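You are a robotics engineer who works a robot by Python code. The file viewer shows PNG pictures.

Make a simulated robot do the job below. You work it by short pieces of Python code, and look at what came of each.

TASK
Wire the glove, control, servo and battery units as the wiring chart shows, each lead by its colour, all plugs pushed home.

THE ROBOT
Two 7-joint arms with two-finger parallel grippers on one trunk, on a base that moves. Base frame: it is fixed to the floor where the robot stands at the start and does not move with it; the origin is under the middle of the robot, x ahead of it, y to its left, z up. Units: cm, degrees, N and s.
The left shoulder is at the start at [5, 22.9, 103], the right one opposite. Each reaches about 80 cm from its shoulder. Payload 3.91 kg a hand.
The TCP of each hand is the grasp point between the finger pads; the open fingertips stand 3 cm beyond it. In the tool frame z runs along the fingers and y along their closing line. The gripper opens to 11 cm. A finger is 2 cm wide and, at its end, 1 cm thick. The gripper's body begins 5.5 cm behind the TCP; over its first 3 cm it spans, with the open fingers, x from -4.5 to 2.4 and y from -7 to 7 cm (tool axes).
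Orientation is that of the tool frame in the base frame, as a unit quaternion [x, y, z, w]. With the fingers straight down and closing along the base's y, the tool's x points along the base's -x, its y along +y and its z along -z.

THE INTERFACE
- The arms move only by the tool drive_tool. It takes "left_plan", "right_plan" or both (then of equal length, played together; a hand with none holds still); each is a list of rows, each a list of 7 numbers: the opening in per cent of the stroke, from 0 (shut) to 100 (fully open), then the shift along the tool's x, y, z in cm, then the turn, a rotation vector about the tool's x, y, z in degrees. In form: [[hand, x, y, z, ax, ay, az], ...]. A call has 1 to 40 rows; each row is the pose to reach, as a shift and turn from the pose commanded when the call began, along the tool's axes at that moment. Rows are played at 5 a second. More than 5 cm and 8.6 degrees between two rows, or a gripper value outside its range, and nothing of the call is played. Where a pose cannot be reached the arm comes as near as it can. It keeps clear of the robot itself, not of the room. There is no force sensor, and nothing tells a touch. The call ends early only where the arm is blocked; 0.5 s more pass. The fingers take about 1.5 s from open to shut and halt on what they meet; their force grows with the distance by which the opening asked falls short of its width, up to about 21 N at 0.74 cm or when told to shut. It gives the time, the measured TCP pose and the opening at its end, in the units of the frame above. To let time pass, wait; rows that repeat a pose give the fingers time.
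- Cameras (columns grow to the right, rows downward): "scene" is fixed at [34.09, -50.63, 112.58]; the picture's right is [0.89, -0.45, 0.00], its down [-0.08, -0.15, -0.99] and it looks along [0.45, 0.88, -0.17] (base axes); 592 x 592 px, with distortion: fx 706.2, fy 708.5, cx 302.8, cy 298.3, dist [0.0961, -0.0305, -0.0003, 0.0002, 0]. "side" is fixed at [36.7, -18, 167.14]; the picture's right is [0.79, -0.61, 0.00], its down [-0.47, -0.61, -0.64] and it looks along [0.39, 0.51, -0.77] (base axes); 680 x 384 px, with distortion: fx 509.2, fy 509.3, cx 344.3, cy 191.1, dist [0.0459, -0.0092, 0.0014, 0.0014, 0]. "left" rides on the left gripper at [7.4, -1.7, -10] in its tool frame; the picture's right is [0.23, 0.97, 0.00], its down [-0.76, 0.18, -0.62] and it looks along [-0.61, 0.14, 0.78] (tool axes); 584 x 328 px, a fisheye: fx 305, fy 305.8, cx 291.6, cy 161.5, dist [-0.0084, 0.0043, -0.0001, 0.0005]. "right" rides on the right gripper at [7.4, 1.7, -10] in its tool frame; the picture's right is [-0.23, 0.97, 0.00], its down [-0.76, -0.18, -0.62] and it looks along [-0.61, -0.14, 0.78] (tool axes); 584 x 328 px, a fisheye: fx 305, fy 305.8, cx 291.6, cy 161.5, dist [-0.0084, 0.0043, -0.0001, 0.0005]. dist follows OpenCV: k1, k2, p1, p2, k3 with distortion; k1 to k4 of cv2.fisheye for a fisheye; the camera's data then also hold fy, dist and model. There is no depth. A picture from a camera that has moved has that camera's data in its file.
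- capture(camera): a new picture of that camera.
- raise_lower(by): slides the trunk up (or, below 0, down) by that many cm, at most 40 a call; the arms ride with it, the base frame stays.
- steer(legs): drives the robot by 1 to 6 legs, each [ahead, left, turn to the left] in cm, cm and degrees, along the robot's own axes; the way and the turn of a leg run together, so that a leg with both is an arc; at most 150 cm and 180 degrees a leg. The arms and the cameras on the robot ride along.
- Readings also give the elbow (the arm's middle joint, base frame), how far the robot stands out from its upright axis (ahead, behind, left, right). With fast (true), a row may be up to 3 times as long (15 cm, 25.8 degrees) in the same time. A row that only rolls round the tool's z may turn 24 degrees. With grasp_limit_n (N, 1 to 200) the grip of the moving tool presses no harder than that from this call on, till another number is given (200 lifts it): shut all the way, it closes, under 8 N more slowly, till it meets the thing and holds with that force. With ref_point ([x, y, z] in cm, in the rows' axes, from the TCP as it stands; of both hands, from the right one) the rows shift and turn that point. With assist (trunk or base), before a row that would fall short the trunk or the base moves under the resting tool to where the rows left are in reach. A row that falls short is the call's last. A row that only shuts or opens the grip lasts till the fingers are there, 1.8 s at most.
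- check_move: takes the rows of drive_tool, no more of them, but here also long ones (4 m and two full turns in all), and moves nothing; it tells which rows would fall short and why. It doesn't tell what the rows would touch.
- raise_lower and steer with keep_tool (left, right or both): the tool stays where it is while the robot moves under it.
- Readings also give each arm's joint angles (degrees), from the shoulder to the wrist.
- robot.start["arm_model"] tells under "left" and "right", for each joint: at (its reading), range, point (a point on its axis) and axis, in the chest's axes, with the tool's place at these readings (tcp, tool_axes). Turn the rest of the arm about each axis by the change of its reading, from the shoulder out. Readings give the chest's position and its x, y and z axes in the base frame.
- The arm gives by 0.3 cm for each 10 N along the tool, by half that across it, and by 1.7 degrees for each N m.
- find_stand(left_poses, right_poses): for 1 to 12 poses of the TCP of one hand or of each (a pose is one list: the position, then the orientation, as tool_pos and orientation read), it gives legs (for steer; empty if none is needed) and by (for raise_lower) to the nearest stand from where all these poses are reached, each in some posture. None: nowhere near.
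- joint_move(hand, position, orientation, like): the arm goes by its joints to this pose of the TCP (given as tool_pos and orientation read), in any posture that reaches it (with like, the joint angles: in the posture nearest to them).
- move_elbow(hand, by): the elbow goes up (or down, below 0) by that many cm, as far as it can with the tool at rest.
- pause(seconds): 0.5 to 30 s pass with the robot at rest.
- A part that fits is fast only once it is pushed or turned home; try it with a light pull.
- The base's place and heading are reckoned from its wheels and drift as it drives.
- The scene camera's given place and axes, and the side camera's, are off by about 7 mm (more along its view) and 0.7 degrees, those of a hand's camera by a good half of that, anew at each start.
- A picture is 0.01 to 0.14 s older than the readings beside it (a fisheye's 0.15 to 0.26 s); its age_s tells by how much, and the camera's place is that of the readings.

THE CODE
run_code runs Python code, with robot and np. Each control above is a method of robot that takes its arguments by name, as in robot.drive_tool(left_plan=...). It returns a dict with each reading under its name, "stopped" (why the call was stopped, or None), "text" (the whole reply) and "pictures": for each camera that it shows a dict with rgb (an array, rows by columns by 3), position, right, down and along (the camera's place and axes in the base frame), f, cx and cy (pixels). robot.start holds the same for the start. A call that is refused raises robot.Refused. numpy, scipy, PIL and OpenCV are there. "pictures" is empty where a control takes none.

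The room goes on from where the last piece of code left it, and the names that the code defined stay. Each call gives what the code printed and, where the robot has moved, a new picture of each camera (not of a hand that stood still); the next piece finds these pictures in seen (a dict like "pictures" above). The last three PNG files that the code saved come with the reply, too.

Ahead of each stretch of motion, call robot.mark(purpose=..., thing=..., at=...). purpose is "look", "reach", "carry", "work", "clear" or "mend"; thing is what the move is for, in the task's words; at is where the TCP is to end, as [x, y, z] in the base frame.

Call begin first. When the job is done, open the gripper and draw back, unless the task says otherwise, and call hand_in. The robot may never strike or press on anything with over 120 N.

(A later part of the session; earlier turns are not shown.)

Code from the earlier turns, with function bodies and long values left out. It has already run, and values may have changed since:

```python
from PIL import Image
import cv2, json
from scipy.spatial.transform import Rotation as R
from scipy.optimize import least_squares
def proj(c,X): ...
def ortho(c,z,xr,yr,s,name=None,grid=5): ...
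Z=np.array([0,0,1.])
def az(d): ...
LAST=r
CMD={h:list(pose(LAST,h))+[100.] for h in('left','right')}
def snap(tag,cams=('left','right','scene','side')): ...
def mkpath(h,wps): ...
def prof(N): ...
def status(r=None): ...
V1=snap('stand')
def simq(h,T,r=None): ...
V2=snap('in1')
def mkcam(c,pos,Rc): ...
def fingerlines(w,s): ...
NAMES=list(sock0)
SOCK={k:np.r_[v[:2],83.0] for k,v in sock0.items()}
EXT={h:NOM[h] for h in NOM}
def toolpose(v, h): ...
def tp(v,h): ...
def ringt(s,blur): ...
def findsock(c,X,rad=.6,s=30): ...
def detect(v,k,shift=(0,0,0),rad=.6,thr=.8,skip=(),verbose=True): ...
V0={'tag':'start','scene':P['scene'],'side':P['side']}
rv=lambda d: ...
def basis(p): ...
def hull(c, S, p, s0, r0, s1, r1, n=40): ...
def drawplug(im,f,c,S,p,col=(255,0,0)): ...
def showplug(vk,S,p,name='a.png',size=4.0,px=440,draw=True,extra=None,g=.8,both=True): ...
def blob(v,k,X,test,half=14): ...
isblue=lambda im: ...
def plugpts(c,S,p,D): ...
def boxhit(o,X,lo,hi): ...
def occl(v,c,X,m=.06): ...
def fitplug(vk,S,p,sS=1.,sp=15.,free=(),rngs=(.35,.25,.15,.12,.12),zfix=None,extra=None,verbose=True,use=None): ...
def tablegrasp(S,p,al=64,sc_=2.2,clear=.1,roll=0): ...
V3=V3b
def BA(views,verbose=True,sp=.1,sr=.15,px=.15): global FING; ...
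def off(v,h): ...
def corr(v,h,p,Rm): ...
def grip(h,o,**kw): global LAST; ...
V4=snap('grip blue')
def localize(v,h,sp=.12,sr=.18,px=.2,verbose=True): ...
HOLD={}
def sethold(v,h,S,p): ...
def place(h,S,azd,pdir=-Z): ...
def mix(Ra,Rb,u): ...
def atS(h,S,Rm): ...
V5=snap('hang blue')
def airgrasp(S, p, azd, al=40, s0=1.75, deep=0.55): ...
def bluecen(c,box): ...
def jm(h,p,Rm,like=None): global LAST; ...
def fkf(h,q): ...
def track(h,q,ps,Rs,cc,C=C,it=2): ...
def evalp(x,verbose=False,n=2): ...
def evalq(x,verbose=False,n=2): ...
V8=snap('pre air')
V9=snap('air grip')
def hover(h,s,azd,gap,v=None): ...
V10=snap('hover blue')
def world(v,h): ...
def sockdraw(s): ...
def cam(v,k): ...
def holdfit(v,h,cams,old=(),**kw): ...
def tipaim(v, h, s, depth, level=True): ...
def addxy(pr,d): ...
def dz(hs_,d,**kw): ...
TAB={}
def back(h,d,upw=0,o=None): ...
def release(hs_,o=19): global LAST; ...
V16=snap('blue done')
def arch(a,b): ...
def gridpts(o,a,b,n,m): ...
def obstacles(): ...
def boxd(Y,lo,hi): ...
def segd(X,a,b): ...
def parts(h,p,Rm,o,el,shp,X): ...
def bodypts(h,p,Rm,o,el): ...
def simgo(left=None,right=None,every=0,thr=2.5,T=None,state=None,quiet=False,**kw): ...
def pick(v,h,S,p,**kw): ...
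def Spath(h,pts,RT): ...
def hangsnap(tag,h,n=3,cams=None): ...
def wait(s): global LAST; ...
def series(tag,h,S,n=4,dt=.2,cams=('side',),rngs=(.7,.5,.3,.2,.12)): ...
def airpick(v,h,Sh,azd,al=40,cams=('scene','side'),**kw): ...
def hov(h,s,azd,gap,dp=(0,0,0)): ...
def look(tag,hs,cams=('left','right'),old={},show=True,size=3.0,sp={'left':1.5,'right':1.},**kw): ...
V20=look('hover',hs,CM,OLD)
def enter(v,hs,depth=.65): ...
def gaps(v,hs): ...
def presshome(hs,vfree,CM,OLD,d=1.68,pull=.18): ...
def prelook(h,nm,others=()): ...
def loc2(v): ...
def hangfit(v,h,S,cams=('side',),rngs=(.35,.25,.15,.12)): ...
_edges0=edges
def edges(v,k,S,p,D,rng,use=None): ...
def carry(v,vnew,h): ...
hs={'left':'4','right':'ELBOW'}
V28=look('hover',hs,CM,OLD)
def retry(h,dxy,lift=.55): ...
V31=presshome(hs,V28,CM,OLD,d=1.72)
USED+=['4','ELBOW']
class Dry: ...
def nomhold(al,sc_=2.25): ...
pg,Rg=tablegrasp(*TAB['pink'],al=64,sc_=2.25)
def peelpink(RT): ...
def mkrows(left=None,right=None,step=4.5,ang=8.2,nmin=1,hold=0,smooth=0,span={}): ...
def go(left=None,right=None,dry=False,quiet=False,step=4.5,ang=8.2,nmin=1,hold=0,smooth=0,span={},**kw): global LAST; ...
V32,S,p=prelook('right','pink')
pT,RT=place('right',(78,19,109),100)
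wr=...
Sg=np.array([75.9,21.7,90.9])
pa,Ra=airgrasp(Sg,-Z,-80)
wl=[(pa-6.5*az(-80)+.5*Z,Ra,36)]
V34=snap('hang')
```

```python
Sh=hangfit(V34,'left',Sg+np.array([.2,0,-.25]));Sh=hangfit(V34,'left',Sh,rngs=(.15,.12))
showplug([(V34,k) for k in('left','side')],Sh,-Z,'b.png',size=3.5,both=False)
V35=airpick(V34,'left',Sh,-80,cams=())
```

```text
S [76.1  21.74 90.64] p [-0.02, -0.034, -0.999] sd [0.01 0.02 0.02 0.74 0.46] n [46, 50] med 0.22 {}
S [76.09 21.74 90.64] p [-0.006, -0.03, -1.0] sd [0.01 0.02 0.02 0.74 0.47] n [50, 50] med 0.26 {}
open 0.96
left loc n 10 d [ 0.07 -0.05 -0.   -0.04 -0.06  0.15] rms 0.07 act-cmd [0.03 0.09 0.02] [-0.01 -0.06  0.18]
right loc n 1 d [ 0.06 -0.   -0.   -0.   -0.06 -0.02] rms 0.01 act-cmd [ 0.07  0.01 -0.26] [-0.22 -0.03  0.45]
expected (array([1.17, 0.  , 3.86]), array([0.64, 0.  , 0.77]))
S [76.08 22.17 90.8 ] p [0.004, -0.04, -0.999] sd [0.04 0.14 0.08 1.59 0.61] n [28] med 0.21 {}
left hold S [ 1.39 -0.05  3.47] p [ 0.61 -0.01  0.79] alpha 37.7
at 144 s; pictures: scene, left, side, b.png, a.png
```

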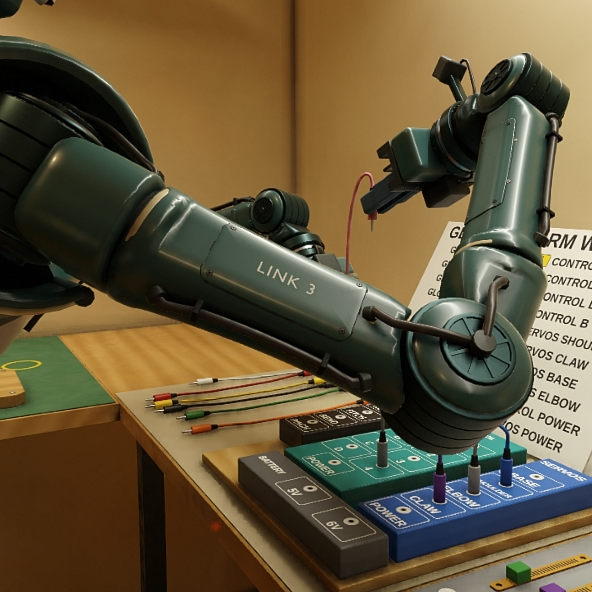

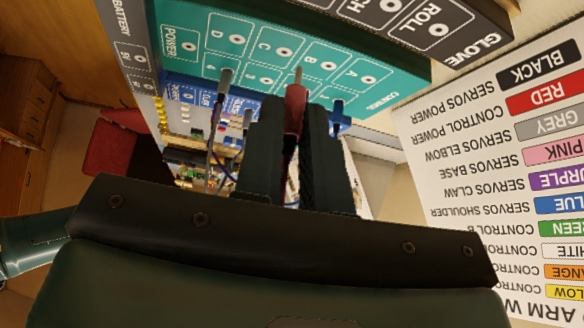

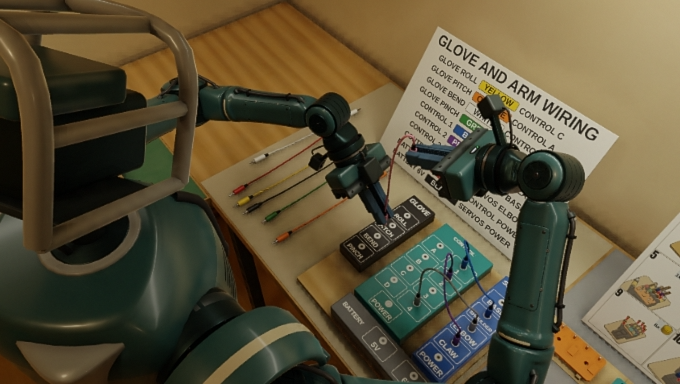

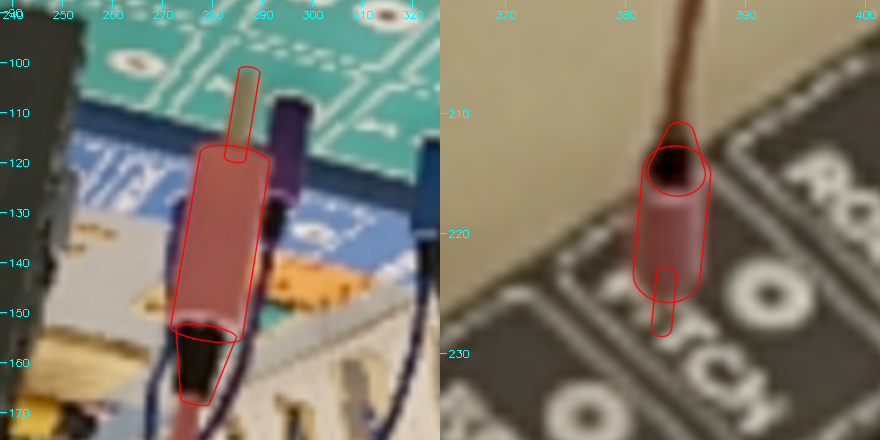

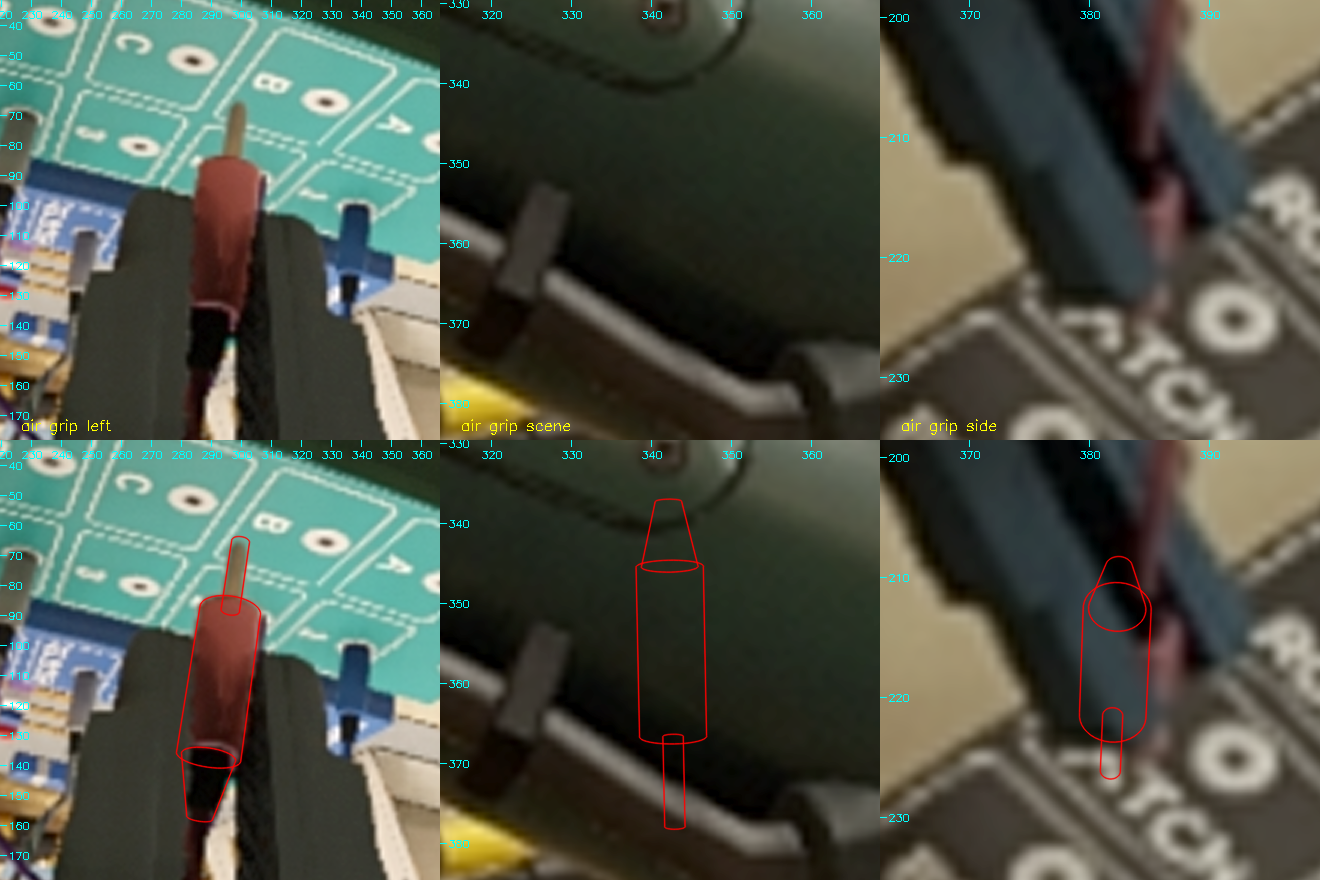

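```python
HOLD['left']=(np.array([1.15,0,3.88]),np.array([np.sin(np.radians(40.5)),0,np.cos(np.radians(40.5))]))
S,p=holdfit(V35,'right',('right','scene'),sp=.7)
H0={h:HOLD[h] for h in HOLD}
pl,Rl=hov('left','3',-87,.35,(-.03,0,0));pr,Rr=hov('right','BASE',90,.35,(.1,.03,-.1))
wl=[(pl+np.array([0,2.5,3.5]),Rl,0),(pl+1.2*Z,Rl,0),(pl,Rl,0)];wr=[(pr+np.array([-3,7,19]),mix(CMD['right'][1],Rr,.7),0),(pr+np.array([0,-.8,9]),Rr,0),(pr+np.array([0,0,2.5]),Rr,0),(pr,Rr,0)]
def plugdist(wl,wr,**kw):
    rows,T=mkrows(wl,wr,**kw)
    print('plug distance',[round(float(np.linalg.norm(T['left'][0][i]+T['left'][1][i].apply(HOLD['left'][0])-T['right'][0][i]-T['right'][1][i].apply(HOLD['right'][0]))),1) for i in range(len(T['left'][0]))])
simgo(left=wl,right=wr,step=3.2);plugdist(wl,wr,step=3.2)
```

```text
S [ 78.03  19.04 108.71] p [0.009, -0.011, -1.0] sd [0.02 0.03 0.03 0.57 0.39] n [13, 23] med 0.29 {}
right hold S [-1.34 -0.01  3.68] p [-0.9   0.01  0.43] alpha 64.3
left 15 rows; margins [101.  24.  71.  43.  81.  50. 146.] maxerr 0.00 end [ 66.   1. -76.  78.  80. -60. -26.] [ 62.  49. 101.] 
     near: {'finger/purple': (2.0, 15.0), 'finger/grey': (2.0, 14.5)}
right 15 rows; margins [ 96.  59. 124.  45.  48.  18.  30.] maxerr 0.00 end [ 30.  46. -12.  68. 110. -92.  96.] [ 55. -19.  95.] 
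     near: {'finger/blue': (1.9, 15.0), 'finger/units': (2.5, 15.0)}
     hand-hand (9.0, 0.0)
plug distance [18.6, 18.7, 18.6, 18.5, 18.3, 18.1, 17.8, 17.6, 17.3, 17.0, 16.3, 15.1, 13.4, 12.4, 12.2, 12.2]
at 144 s; pictures: none, as the robot has not moved
```

```python
robot.mark(purpose='carry',thing='pink lead',at=list(pl))
go(left=wl,right=wr,step=3.2,hold=1)
hs={'left':'3','right':'BASE'};CM={'left':('left','right'),'right':('left','right')};OLD={'right':[(V35,'scene')]}
V36=look('hover',hs,CM,OLD)
```

```text
left tcp [76.88 10.05 89.26] err [-0.03 -0.07 -0.14] rot [0.01 0.08 0.25] open 0.96 q [ 66   1 -76  79  80 -60 -25] elb [ 61.  49. 101.]
right tcp [85.07 -3.6  88.58] err [ 0.01 -0.17 -0.03] rot [ 0.07 -0.07  0.29] open 0.98 q [ 31  46 -12  68 110 -93  96] elb [ 55. -19.  95.]
t 147.5 chest [31.52, 22.6, 112.94] stopped None
left loc n 5 d [ 0.05  0.    0.12 -0.07 -0.02  0.1 ] rms 0.06 act-cmd [-0.03 -0.07 -0.04] [-0.03  0.08  0.32]
right loc n 3 d [ 0.08  0.    0.15  0.12  0.03 -0.03] rms 0.06 act-cmd [ 0.1  -0.2   0.08] [ 0.21 -0.03  0.32]
S [76.94  8.58 85.65] p [-0.004, 0.006, -1.0] sd [0.01 0.02 0.01 0.56 0.35] n [27, 23] med 0.29 {}
left hold S [ 1.3  -0.02  3.78] p [ 0.65 -0.    0.76] alpha 40.9
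    left 3 tip-sock [-0.04  0.11  0.29] shoulder gap 1.69
S [85.11 -0.93 85.96] p [-0.005, 0.0, -1.0] sd [0.01 0.02 0.02 0.45 0.32] n [28, 13, 22] med 0.26 {}
right hold S [-1.3  -0.02  3.61] p [-0.9   0.    0.43] alpha 64.5
    right BASE tip-sock [-0.03 -0.27  0.61] shoulder gap 2.01
at 148 s; pictures: scene, right, left, side, a.png, b.png
```

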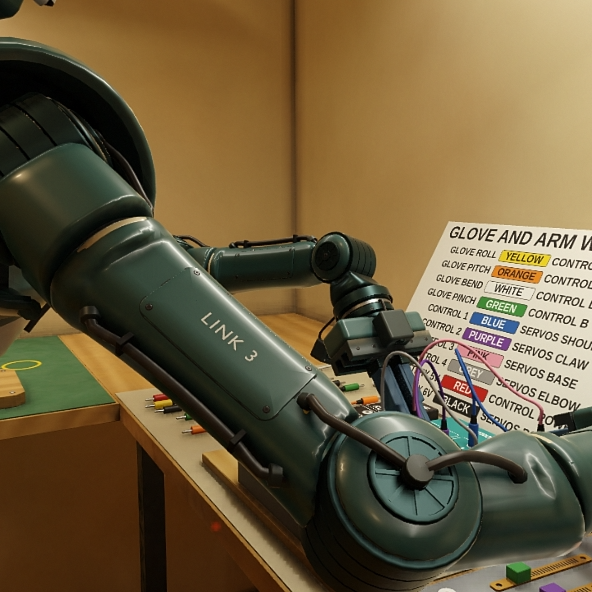

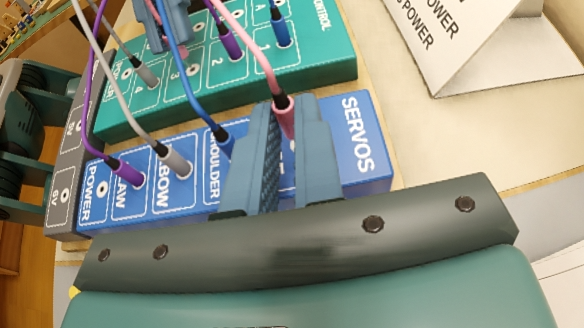

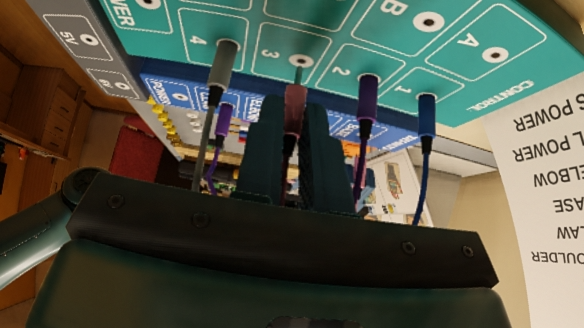

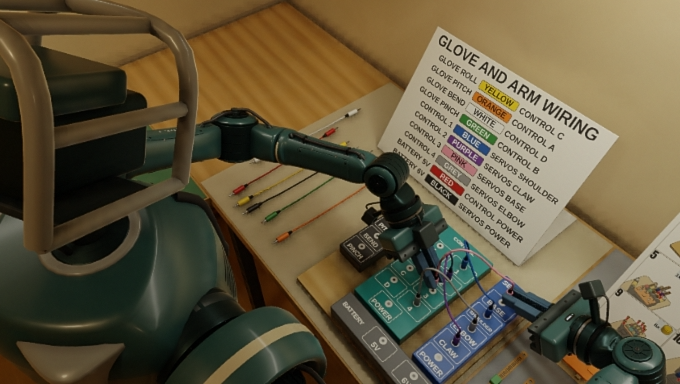

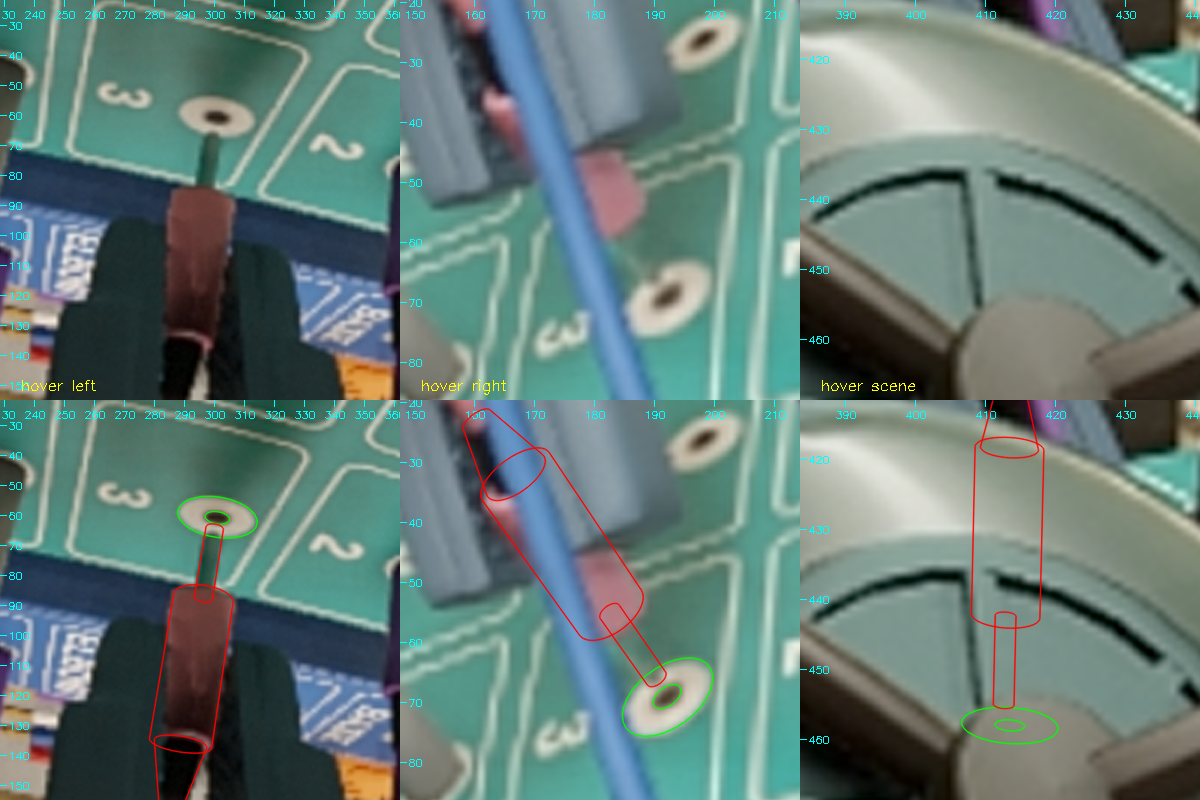

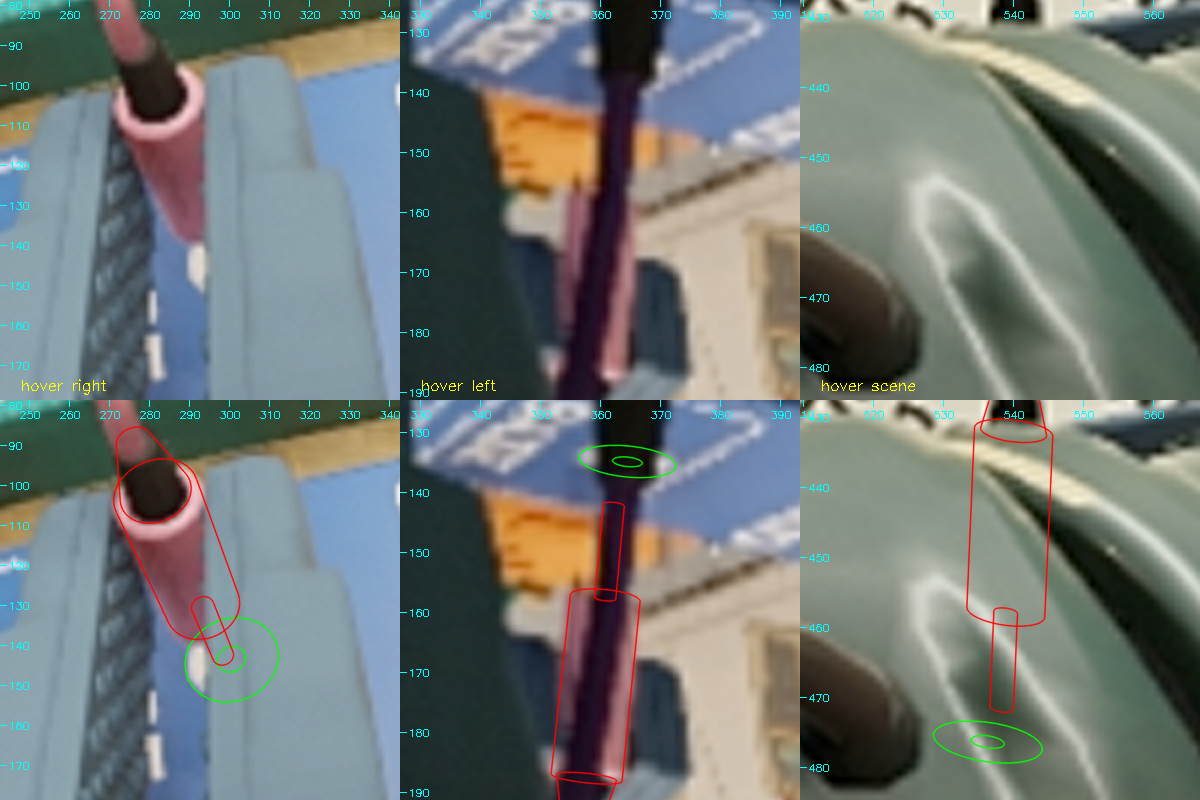

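```python
def patch(c,X,half,s=20):
    n=int(half*s);g=np.arange(-n,n+1)/s;U,V=np.meshgrid(g,g)
    p=proj(c,X+np.c_[U.ravel(),V.ravel(),0*U.ravel()]).reshape(U.shape+(2,)).astype(np.float32)
    if 'g' not in c: c['g']=c['rgb'].min(2).astype(np.float32)
    return cv2.remap(c['g'],p[...,0],p[...,1],cv2.INTER_CUBIC)
def resol(c,X,half):
    H,W=c['rgb'].shape[:2]
    if (X-c['position'])@c['along']<2: return None
    e=proj(c,X+half*np.array([[1,1,0],[-1,-1,0],[1,-1,0],[-1,1,0.]]))
    if e.min()<1 or e[:,0].max()>W-2 or e[:,1].max()>H-2: return None
    return np.linalg.svd(np.c_[e[0]-e[1],e[2]-e[3]]/(2*half*np.sqrt(2)))[1]
def match(c,X,T,rad=.45,s=20):
    half=(T.shape[0]-1)/2/s;sv=resol(c,X,half+.1)
    if sv is None or sv[1]<3.5: return None
    im=cv2.GaussianBlur(patch(c,X,half+rad+1e-6,s),(0,0),1.0)
    m=cv2.matchTemplate(im,cv2.GaussianBlur(T,(0,0),max(1.0,.45*s/np.sqrt(sv[0]*sv[1]))),cv2.TM_CCOEFF_NORMED);i,j=np.unravel_index(m.argmax(),m.shape)
    if min(i,j)==0 or max(i,j)==m.shape[0]-1: return None
    di=.5*(m[i-1,j]-m[i+1,j])/(m[i-1,j]-2*m[i,j]+m[i+1,j]);dj=.5*(m[i,j-1]-m[i,j+1])/(m[i,j-1]-2*m[i,j]+m[i,j+1])
    d=np.array([(j+dj-(m.shape[1]-1)/2)/s,(i+di-(m.shape[0]-1)/2)/s,0]);return proj(c,X+d)[0],float(m[i,j]),d
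ex=(SOCK['1']-SOCK['4'])/np.linalg.norm(SOCK['1']-SOCK['4']);ey=np.cross(Z,ex)
cand=[]
for n in NAMES:
    for a,b in((-1.75,0),(-1.75,1.75),(-1.75,-1.75),(1.1,2.05),(1.1,-2.05)):
        X=SOCK[n]+a*ex+b*ey
        if all(np.linalg.norm(X-y)>1.0 for y in cand): cand.append(X)
for n in('ROLL','BASE'):
    cand+=[SOCK[n]+3.5*ex+b*ey for b in(-1.4,0,1.4)]
cand+=[(SOCK['A']+SOCK['1'])/2+3.6*ex+b*ey for b in(-2,0,2)]+[SOCK['5V']-ex+b*ey for b in(5.5,7,8.5)]
REF=[(V2,'right'),(V3,'right'),(V4,'right'),(V8,'left'),(V9,'left'),(V10,'right'),(V10,'left'),(V16,'right'),(V20,'right'),(V5,'right'),(V1,'right'),(V8,'right')]
REF=[(v,k,cam(v,k)) for v,k in REF if 'tp_'+k in v];sdc=cam(V0,'side')
LM=[]
for X in cand:
    opts=[]
    for v,k,c in REF:
        sv=resol(c,X,.85)
        if sv is None or occl(v,c,X+.85*np.array([[1,1,0],[-1,-1,0],[1,-1,0],[-1,1,0.],[0,0,0]]),.15).any(): continue
        opts.append((sv[1],v,k,c))
    opts.sort(key=lambda o:-o[0])
    for sv,v,k,c in opts[:3]:
        if sv<6: break
        T=patch(c,X,.8);gx,gy=np.gradient(cv2.GaussianBlur(T,(0,0),1.5));ev=np.linalg.eigvalsh([[np.mean(gx*gx),np.mean(gx*gy)],[np.mean(gx*gy),np.mean(gy*gy)]])
        if ev[0]<4 or ev[0]/ev[1]<.12: continue
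        ms=[match(c2,X,T) for _,v2,k2,c2 in opts if c2 is not c]+[match(sdc,X,T)];ms=[m for m in ms if m and m[1]>.8]
        if ms: LM.append((X,T,np.mean([m[2] for m in ms],0),len(ms)));break
print(len(cand),len(LM),'mean shift',np.mean([l[2] for l in LM],0),np.std([l[2] for l in LM],0))
LM=[l for l in LM if np.linalg.norm(l[2])<.08]
im=ortho(sdc,83.95,(58,94),(-8,30),24,None,0)
for X,T,_,n in LM: cv2.circle(im,(int((30-X[1])*24),int((94-X[0])*24)),4,(255,0,0),-1)
Image.fromarray(im).save('a.png')
def localize(v,h,sp=.12,sr=.2,px=.2,verbose=True):
    ob=v.get('obs',{}).get(h,{});p0,R0=toolpose(v,h);v['tp_'+h]=(p0,R0)
    Xs=[SOCK[n] for n in ob];U=list(ob.values());wt=[1.]*len(U);c=cam(v,h);nl=0
    oc=occl(v,c,np.array([l[0] for l in LM]),.1)
    for l,o in zip(LM,oc):
        m=None if o else match(c,l[0],l[1])
        if m and m[1]>.84: Xs.append(l[0]);U.append(m[0]);wt.append(.55);nl+=1
    if not U: print(h,'no landmarks');return
    Xs=np.array(Xs);U=np.array(U);wt=np.array(wt)[:,None]
    def res(x):
        Rm=rv(x[3:])@R0;return np.r_[((proj(mkcam(v[h],p0+x[:3]+Rm@EXT[h][0],Rm@EXT[h][1]),Xs)-U)*wt).ravel()/px,x[:3]/sp,x[3:]/sr]
    s=least_squares(res,np.zeros(6),loss='soft_l1',f_scale=1.5);x=s.x
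    v['tp_'+h]=(p0+x[:3],rv(x[3:])@R0)
    if verbose: print(h,'loc n',len(ob),'+',nl,'d',x,'med',np.median(np.abs(res(x)[:-6]*px)).round(2),'act-cmd',off(v,h)[0],np.degrees(R.from_matrix(off(v,h)[1]).as_rotvec()))
for v in(V28,V31,V36):
    for h in('left','right'):
        a=off(v,h)[0];localize(v,h);print('     change',off(v,h)[0]-a)
```

```text
112 77 mean shift [-0. -0.  0.] [0.01 0.02 0.  ]
left loc n 8 + 36 d [ 0.1   0.01 -0.02 -0.05  0.04  0.16] med 0.05 act-cmd [-0.04 -0.03 -0.03] [-0.15 -0.09  0.19]
     change [-0. -0. -0.]
right loc n 5 + 31 d [ 0.09  0.03 -0.2   0.12  0.07 -0.02] med 0.03 act-cmd [-0.03  0.05 -0.14] [0.   0.14 0.33]
     change [ 0.01  0.   -0.01]
left loc n 8 + 28 d [ 0.03  0.04 -0.03 -0.31 -0.19  0.07] med 0.06 act-cmd [-0.03  0.01 -0.19] [ 0.06  0.07 -0.01]
     change [-0.01  0.    0.  ]
right loc n 6 + 28 d [ 0.04 -0.09 -0.1   0.36  0.1   0.02] med 0.04 act-cmd [ 0.08  0.03 -0.27] [0.06 0.07 0.04]
     change [ 0.01  0.   -0.01]
left loc n 5 + 30 d [ 0.05  0.01  0.12 -0.1  -0.05  0.13] med 0.07 act-cmd [-0.04 -0.07 -0.03] [-0.06  0.05  0.34]
     change [-0.01  0.    0.  ]
right loc n 3 + 27 d [ 0.06 -0.01  0.18  0.17 -0.06 -0.04] med 0.04 act-cmd [ 0.09 -0.21  0.11] [ 0.26 -0.13  0.3 ]
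     change [-0.01 -0.01  0.03]
at 148 s; pictures: a.png
```

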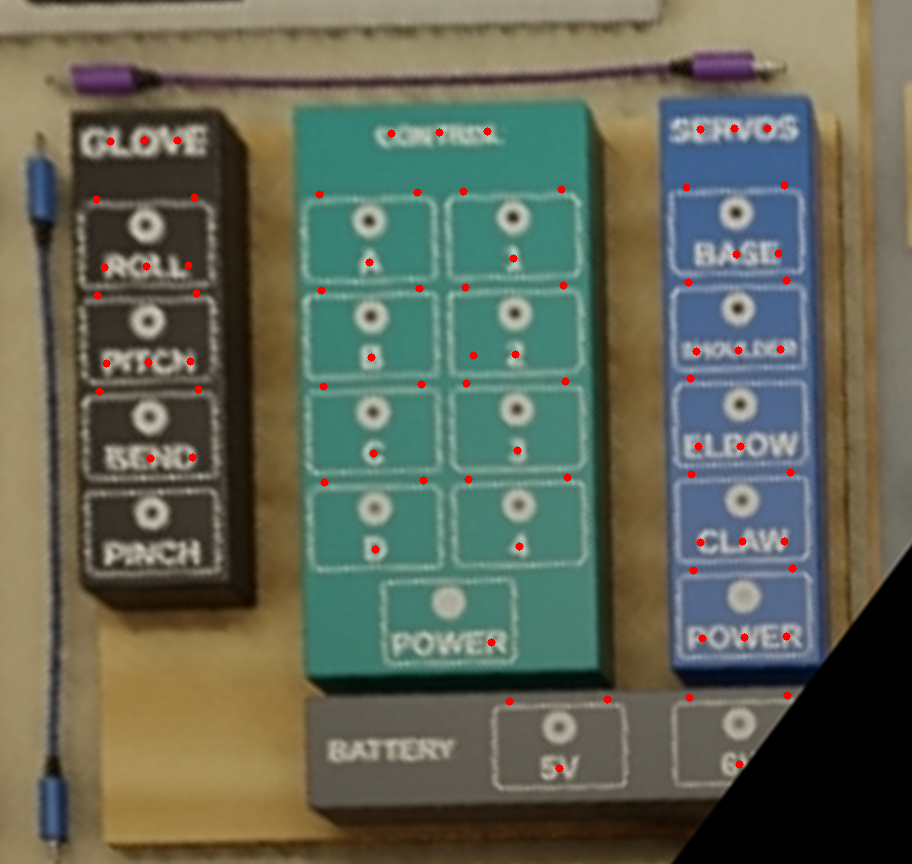

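```python
def edges(v,k,S,p,D,rng,use=None):
    c,E,n,wt=_edges0(v,k,S,p,D,rng,v.get('use_'+k,use))
    if 'mask_'+k in v:
        uv=np.round(proj(c,plugpts(c,S,p,D)[0])).astype(int);m=v['mask_'+k];wt[m[np.clip(uv[:,1],0,m.shape[0]-1),np.clip(uv[:,0],0,m.shape[1]-1)]>0]=0
    return c,E,n,wt
def maskline(v,k,pts,w):
    m=v.setdefault('mask_'+k,np.zeros(v[k]['rgb'].shape[:2],np.uint8));cv2.polylines(m,[np.array(pts,np.int32)],False,1,w)
maskline(V36,'right',[(163,22),(174,52),(188,86)],9)
maskline(V36,'left',[(364,130),(362,160),(357,190)],6) if False else None
HOLD['left']=H0['left']
S,p=holdfit(V36,'left',('left','right','side'),sp=.7,rngs=(.15,.12,.1));print(S+1.4*p-SOCK['3'])
showplug([(V36,k) for k in('left','right','side')],S,p,'a.png',size=2.6,extra=sockdraw('3'))
S,p=holdfit(V36,'right',('right','side'),[(V35,'scene')],sp=.7,rngs=(.15,.12,.1));print(S+1.4*p-SOCK['BASE'])
showplug([(V36,'right'),(carry(V35,V36,'right'),'scene'),(V36,'side')],S,p,'b.png',size=2.6,extra=sockdraw('BASE'))
```

```text
S [76.94  8.55 85.65] p [-0.004, 0.009, -1.0] sd [0.01 0.02 0.01 0.57 0.35] n [27, 15, 14] med 0.33 {}
left hold S [ 1.27 -0.02  3.8 ] p [ 0.66 -0.    0.75] alpha 41.1
[-0.03  0.09  0.3 ]
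S [85.11 -0.92 85.92] p [-0.0, -0.007, -1.0] sd [0.02 0.03 0.02 0.54 0.4 ] n [13, 11, 23] med 0.3 {}
right hold S [-1.36 -0.02  3.66] p [-0.91  0.    0.42] alpha 65.0
[-0.03 -0.26  0.57]
at 148 s; pictures: a.png, b.png
```

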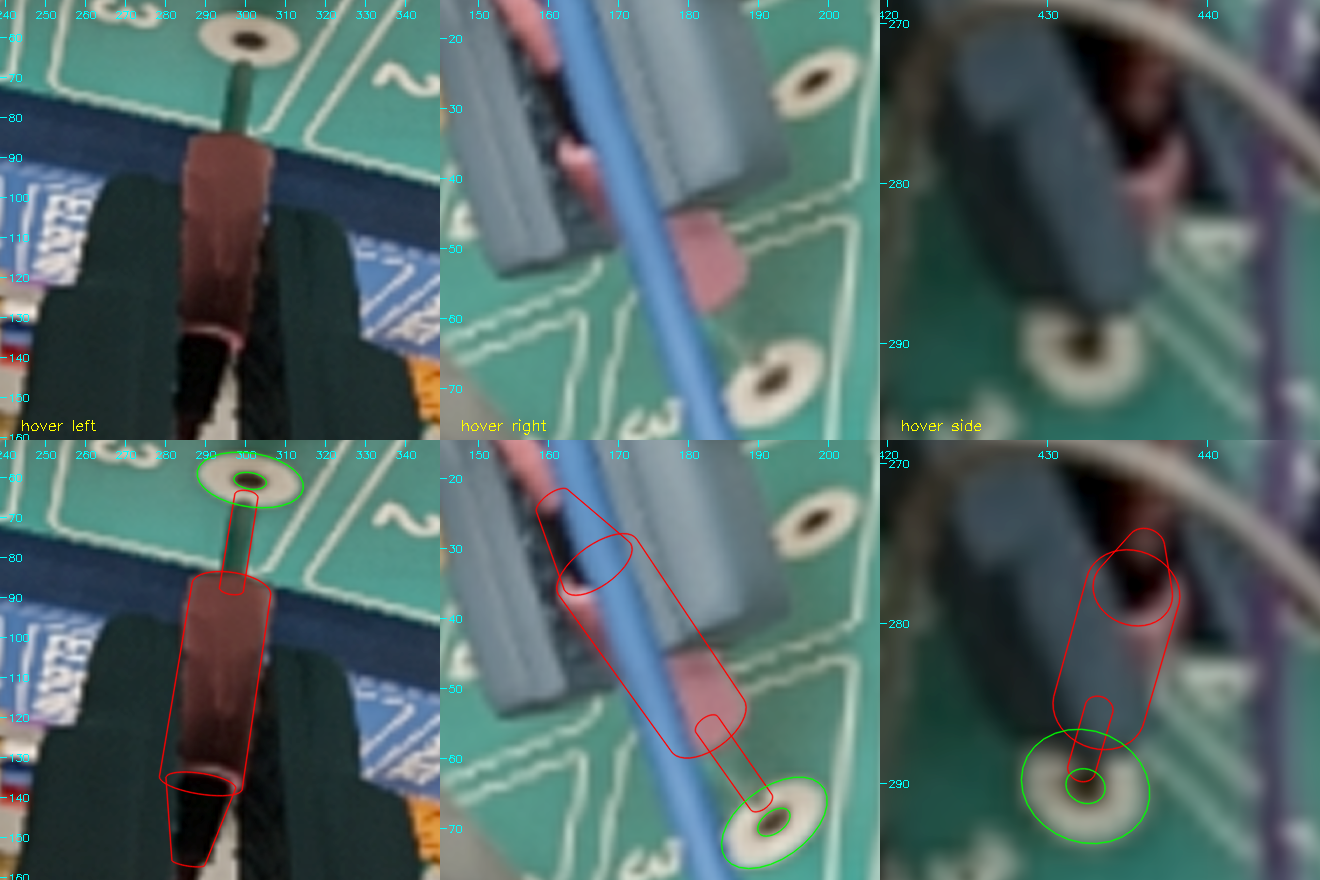

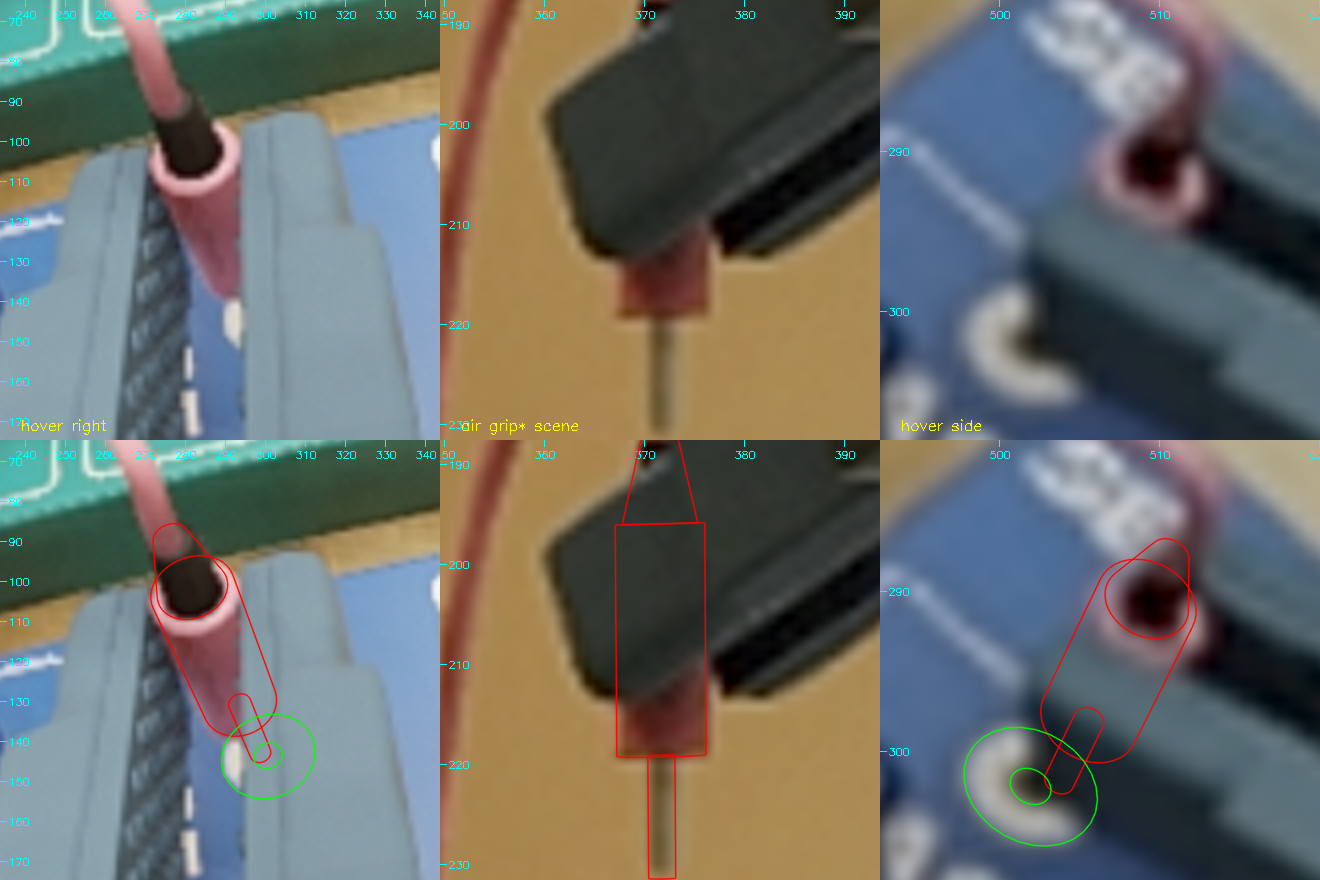

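```python
H0={h:HOLD[h] for h in HOLD}
def quick(tag,hs):
    v=snap(tag)
    for h in('left','right'):detect(v,h,verbose=False,skip=list(USED)+list(hs.values()));localize(v,h,verbose=False)
    for h,s in hs.items():
        S,p=world(v,h);print(tag,h,s,'tip-sock',S+1.4*p-SOCK[s],'act-cmd',off(v,h)[0])
    return v
def showall(v,hs,size=2.4):
    for (h,s),nm in zip(hs.items(),('a.png','b.png')):
        S,p=world(v,h);showplug([(v,k) for k in(h,'right' if h=='left' else 'left','side')],S+.9*p,p,nm,size=size,px=400,draw=False,extra=lambda im,f,c:(sockdraw(s)(im,f,c),drawplug(im,f,c,S,p)))
def center(v,hs,gap=.15):
    go(**{h:[tipaim(v,h,s,-gap)+(0,)] for h,s in hs.items()},step=.3,nmin=2,quiet=True);return quick('centred',hs)
def enter2(v,hs,depth=.65):
    go(**{h:[tipaim(v,h,s,-.05,False)+(0,),tipaim(v,h,s,depth,False)+(0,)] for h,s in hs.items()},step=.3,nmin=4,quiet=True);return quick('entered',hs)
robot.mark(purpose='work',thing='pink lead',at=list(tipaim(V36,'left','3',1.4)[0]))
V37=center(V36,hs);V38=enter2(V37,hs);showall(V38,hs)
```

```text
centred left 3 tip-sock [-0.02  0.05  0.2 ] act-cmd [-0.05 -0.03  0.02]
centred right BASE tip-sock [-0.01 -0.02  0.08] act-cmd [ 0.08 -0.19  0.06]
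entered left 3 tip-sock [-0.01  0.07 -0.44] act-cmd [-0.05  0.07  0.22]
entered right BASE tip-sock [-0.01  0.08 -0.53] act-cmd [ 0.07 -0.12  0.18]
at 150 s; pictures: scene, right, left, side, a.png, b.png
```

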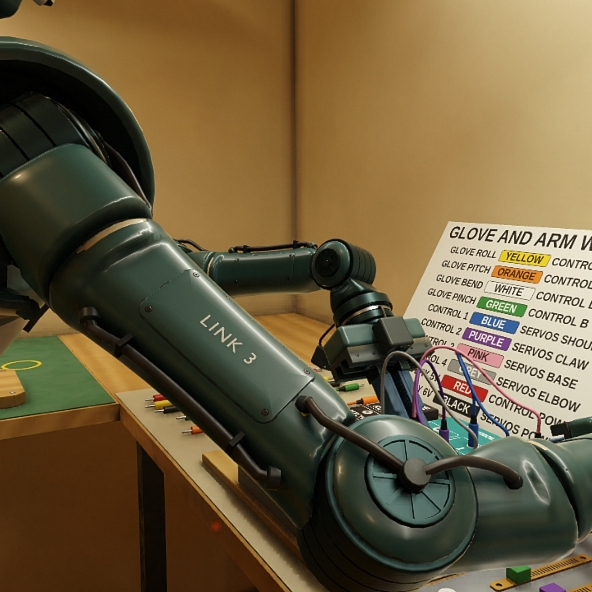

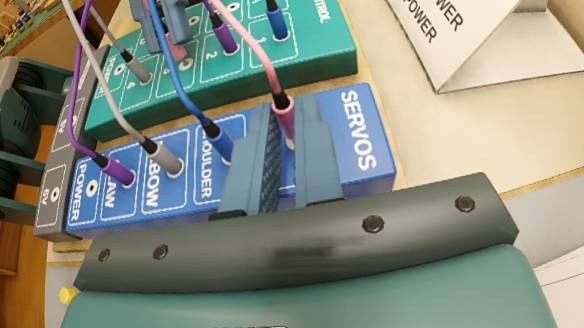

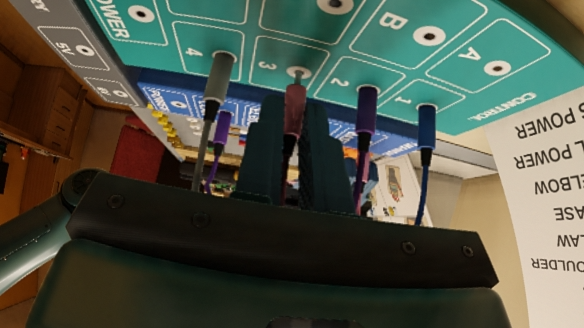

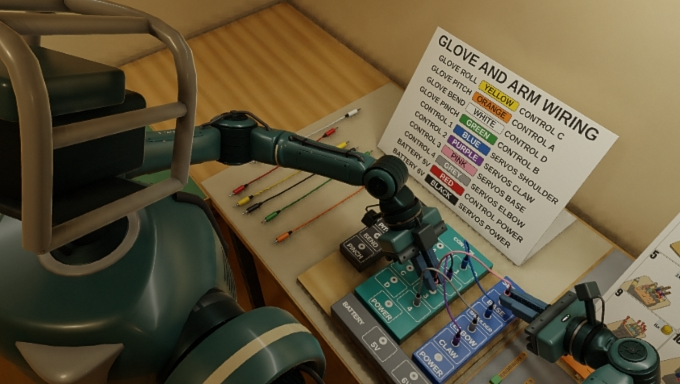

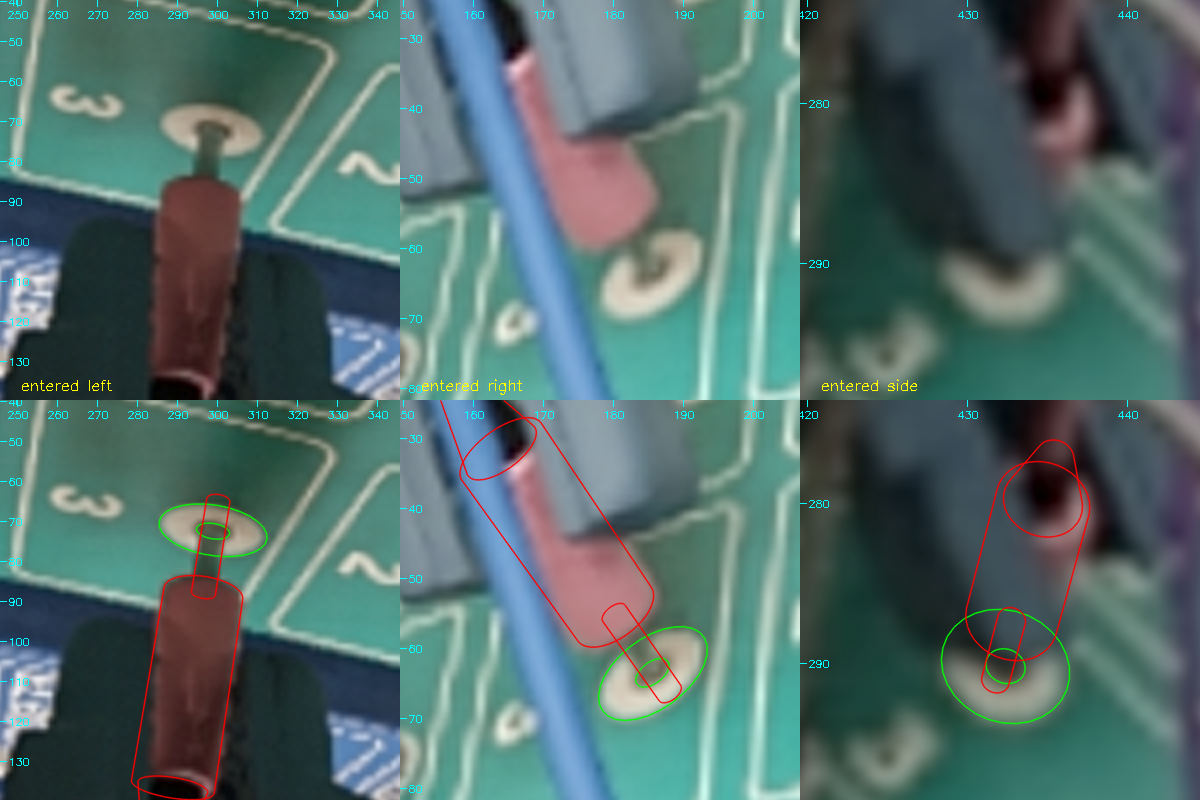

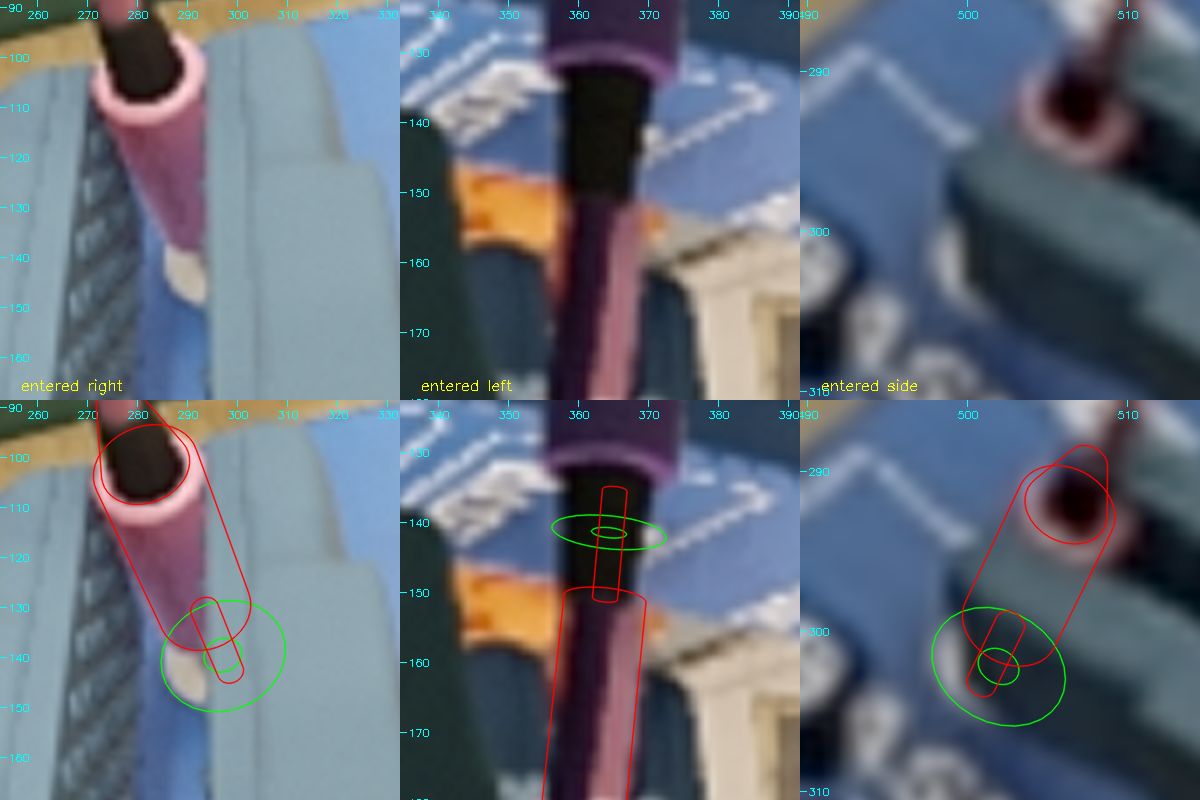

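```python
def presshome2(hs,vfree,d=1.7,pull=.18):
    dz(hs,-d,step=.4,nmin=4,hold=1,quiet=True)
    v=quick('home',hs);g=gaps(v,hs)
    lag={h:off(v,h)[0][2]-off(vfree,h)[0][2] for h in hs};print('gaps',g,'lag',lag)
    if max(g.values())>.07: showall(v,hs,2);print('NOT HOME');return v
    dz(hs,{h:lag[h]+pull for h in hs},step=.4,nmin=3,quiet=True)
    v=quick('pull',hs);showall(v,hs,2);print('after pull',gaps(v,hs),'lag',{h:off(v,h)[0][2]-off(vfree,h)[0][2] for h in hs});return v
V39=presshome2(hs,V37)
```

```text
home left 3 tip-sock [-0.01  0.03 -1.43] act-cmd [-0.1   0.07  0.92]
home right BASE tip-sock [ 0.01  0.12 -1.45] act-cmd [ 0.07 -0.13  0.92]
gaps {'left': np.float64(-0.03141640155473624), 'right': np.float64(-0.054711982587775765)} lag {'left': np.float64(0.896490425446629), 'right': np.float64(0.8598130212660777)}
pull left 3 tip-sock [-0.01  0.04 -1.43] act-cmd [-0.05  0.02 -0.14]
pull right BASE tip-sock [ 0.    0.11 -1.45] act-cmd [ 0.09 -0.09 -0.08]
after pull {'left': np.float64(-0.03266552120200572), 'right': np.float64(-0.04960752382878297)} lag {'left': np.float64(-0.16417420507156066), 'right': np.float64(-0.14091986610633)}
at 152 s; pictures: scene, right, left, side, a.png, b.png
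```

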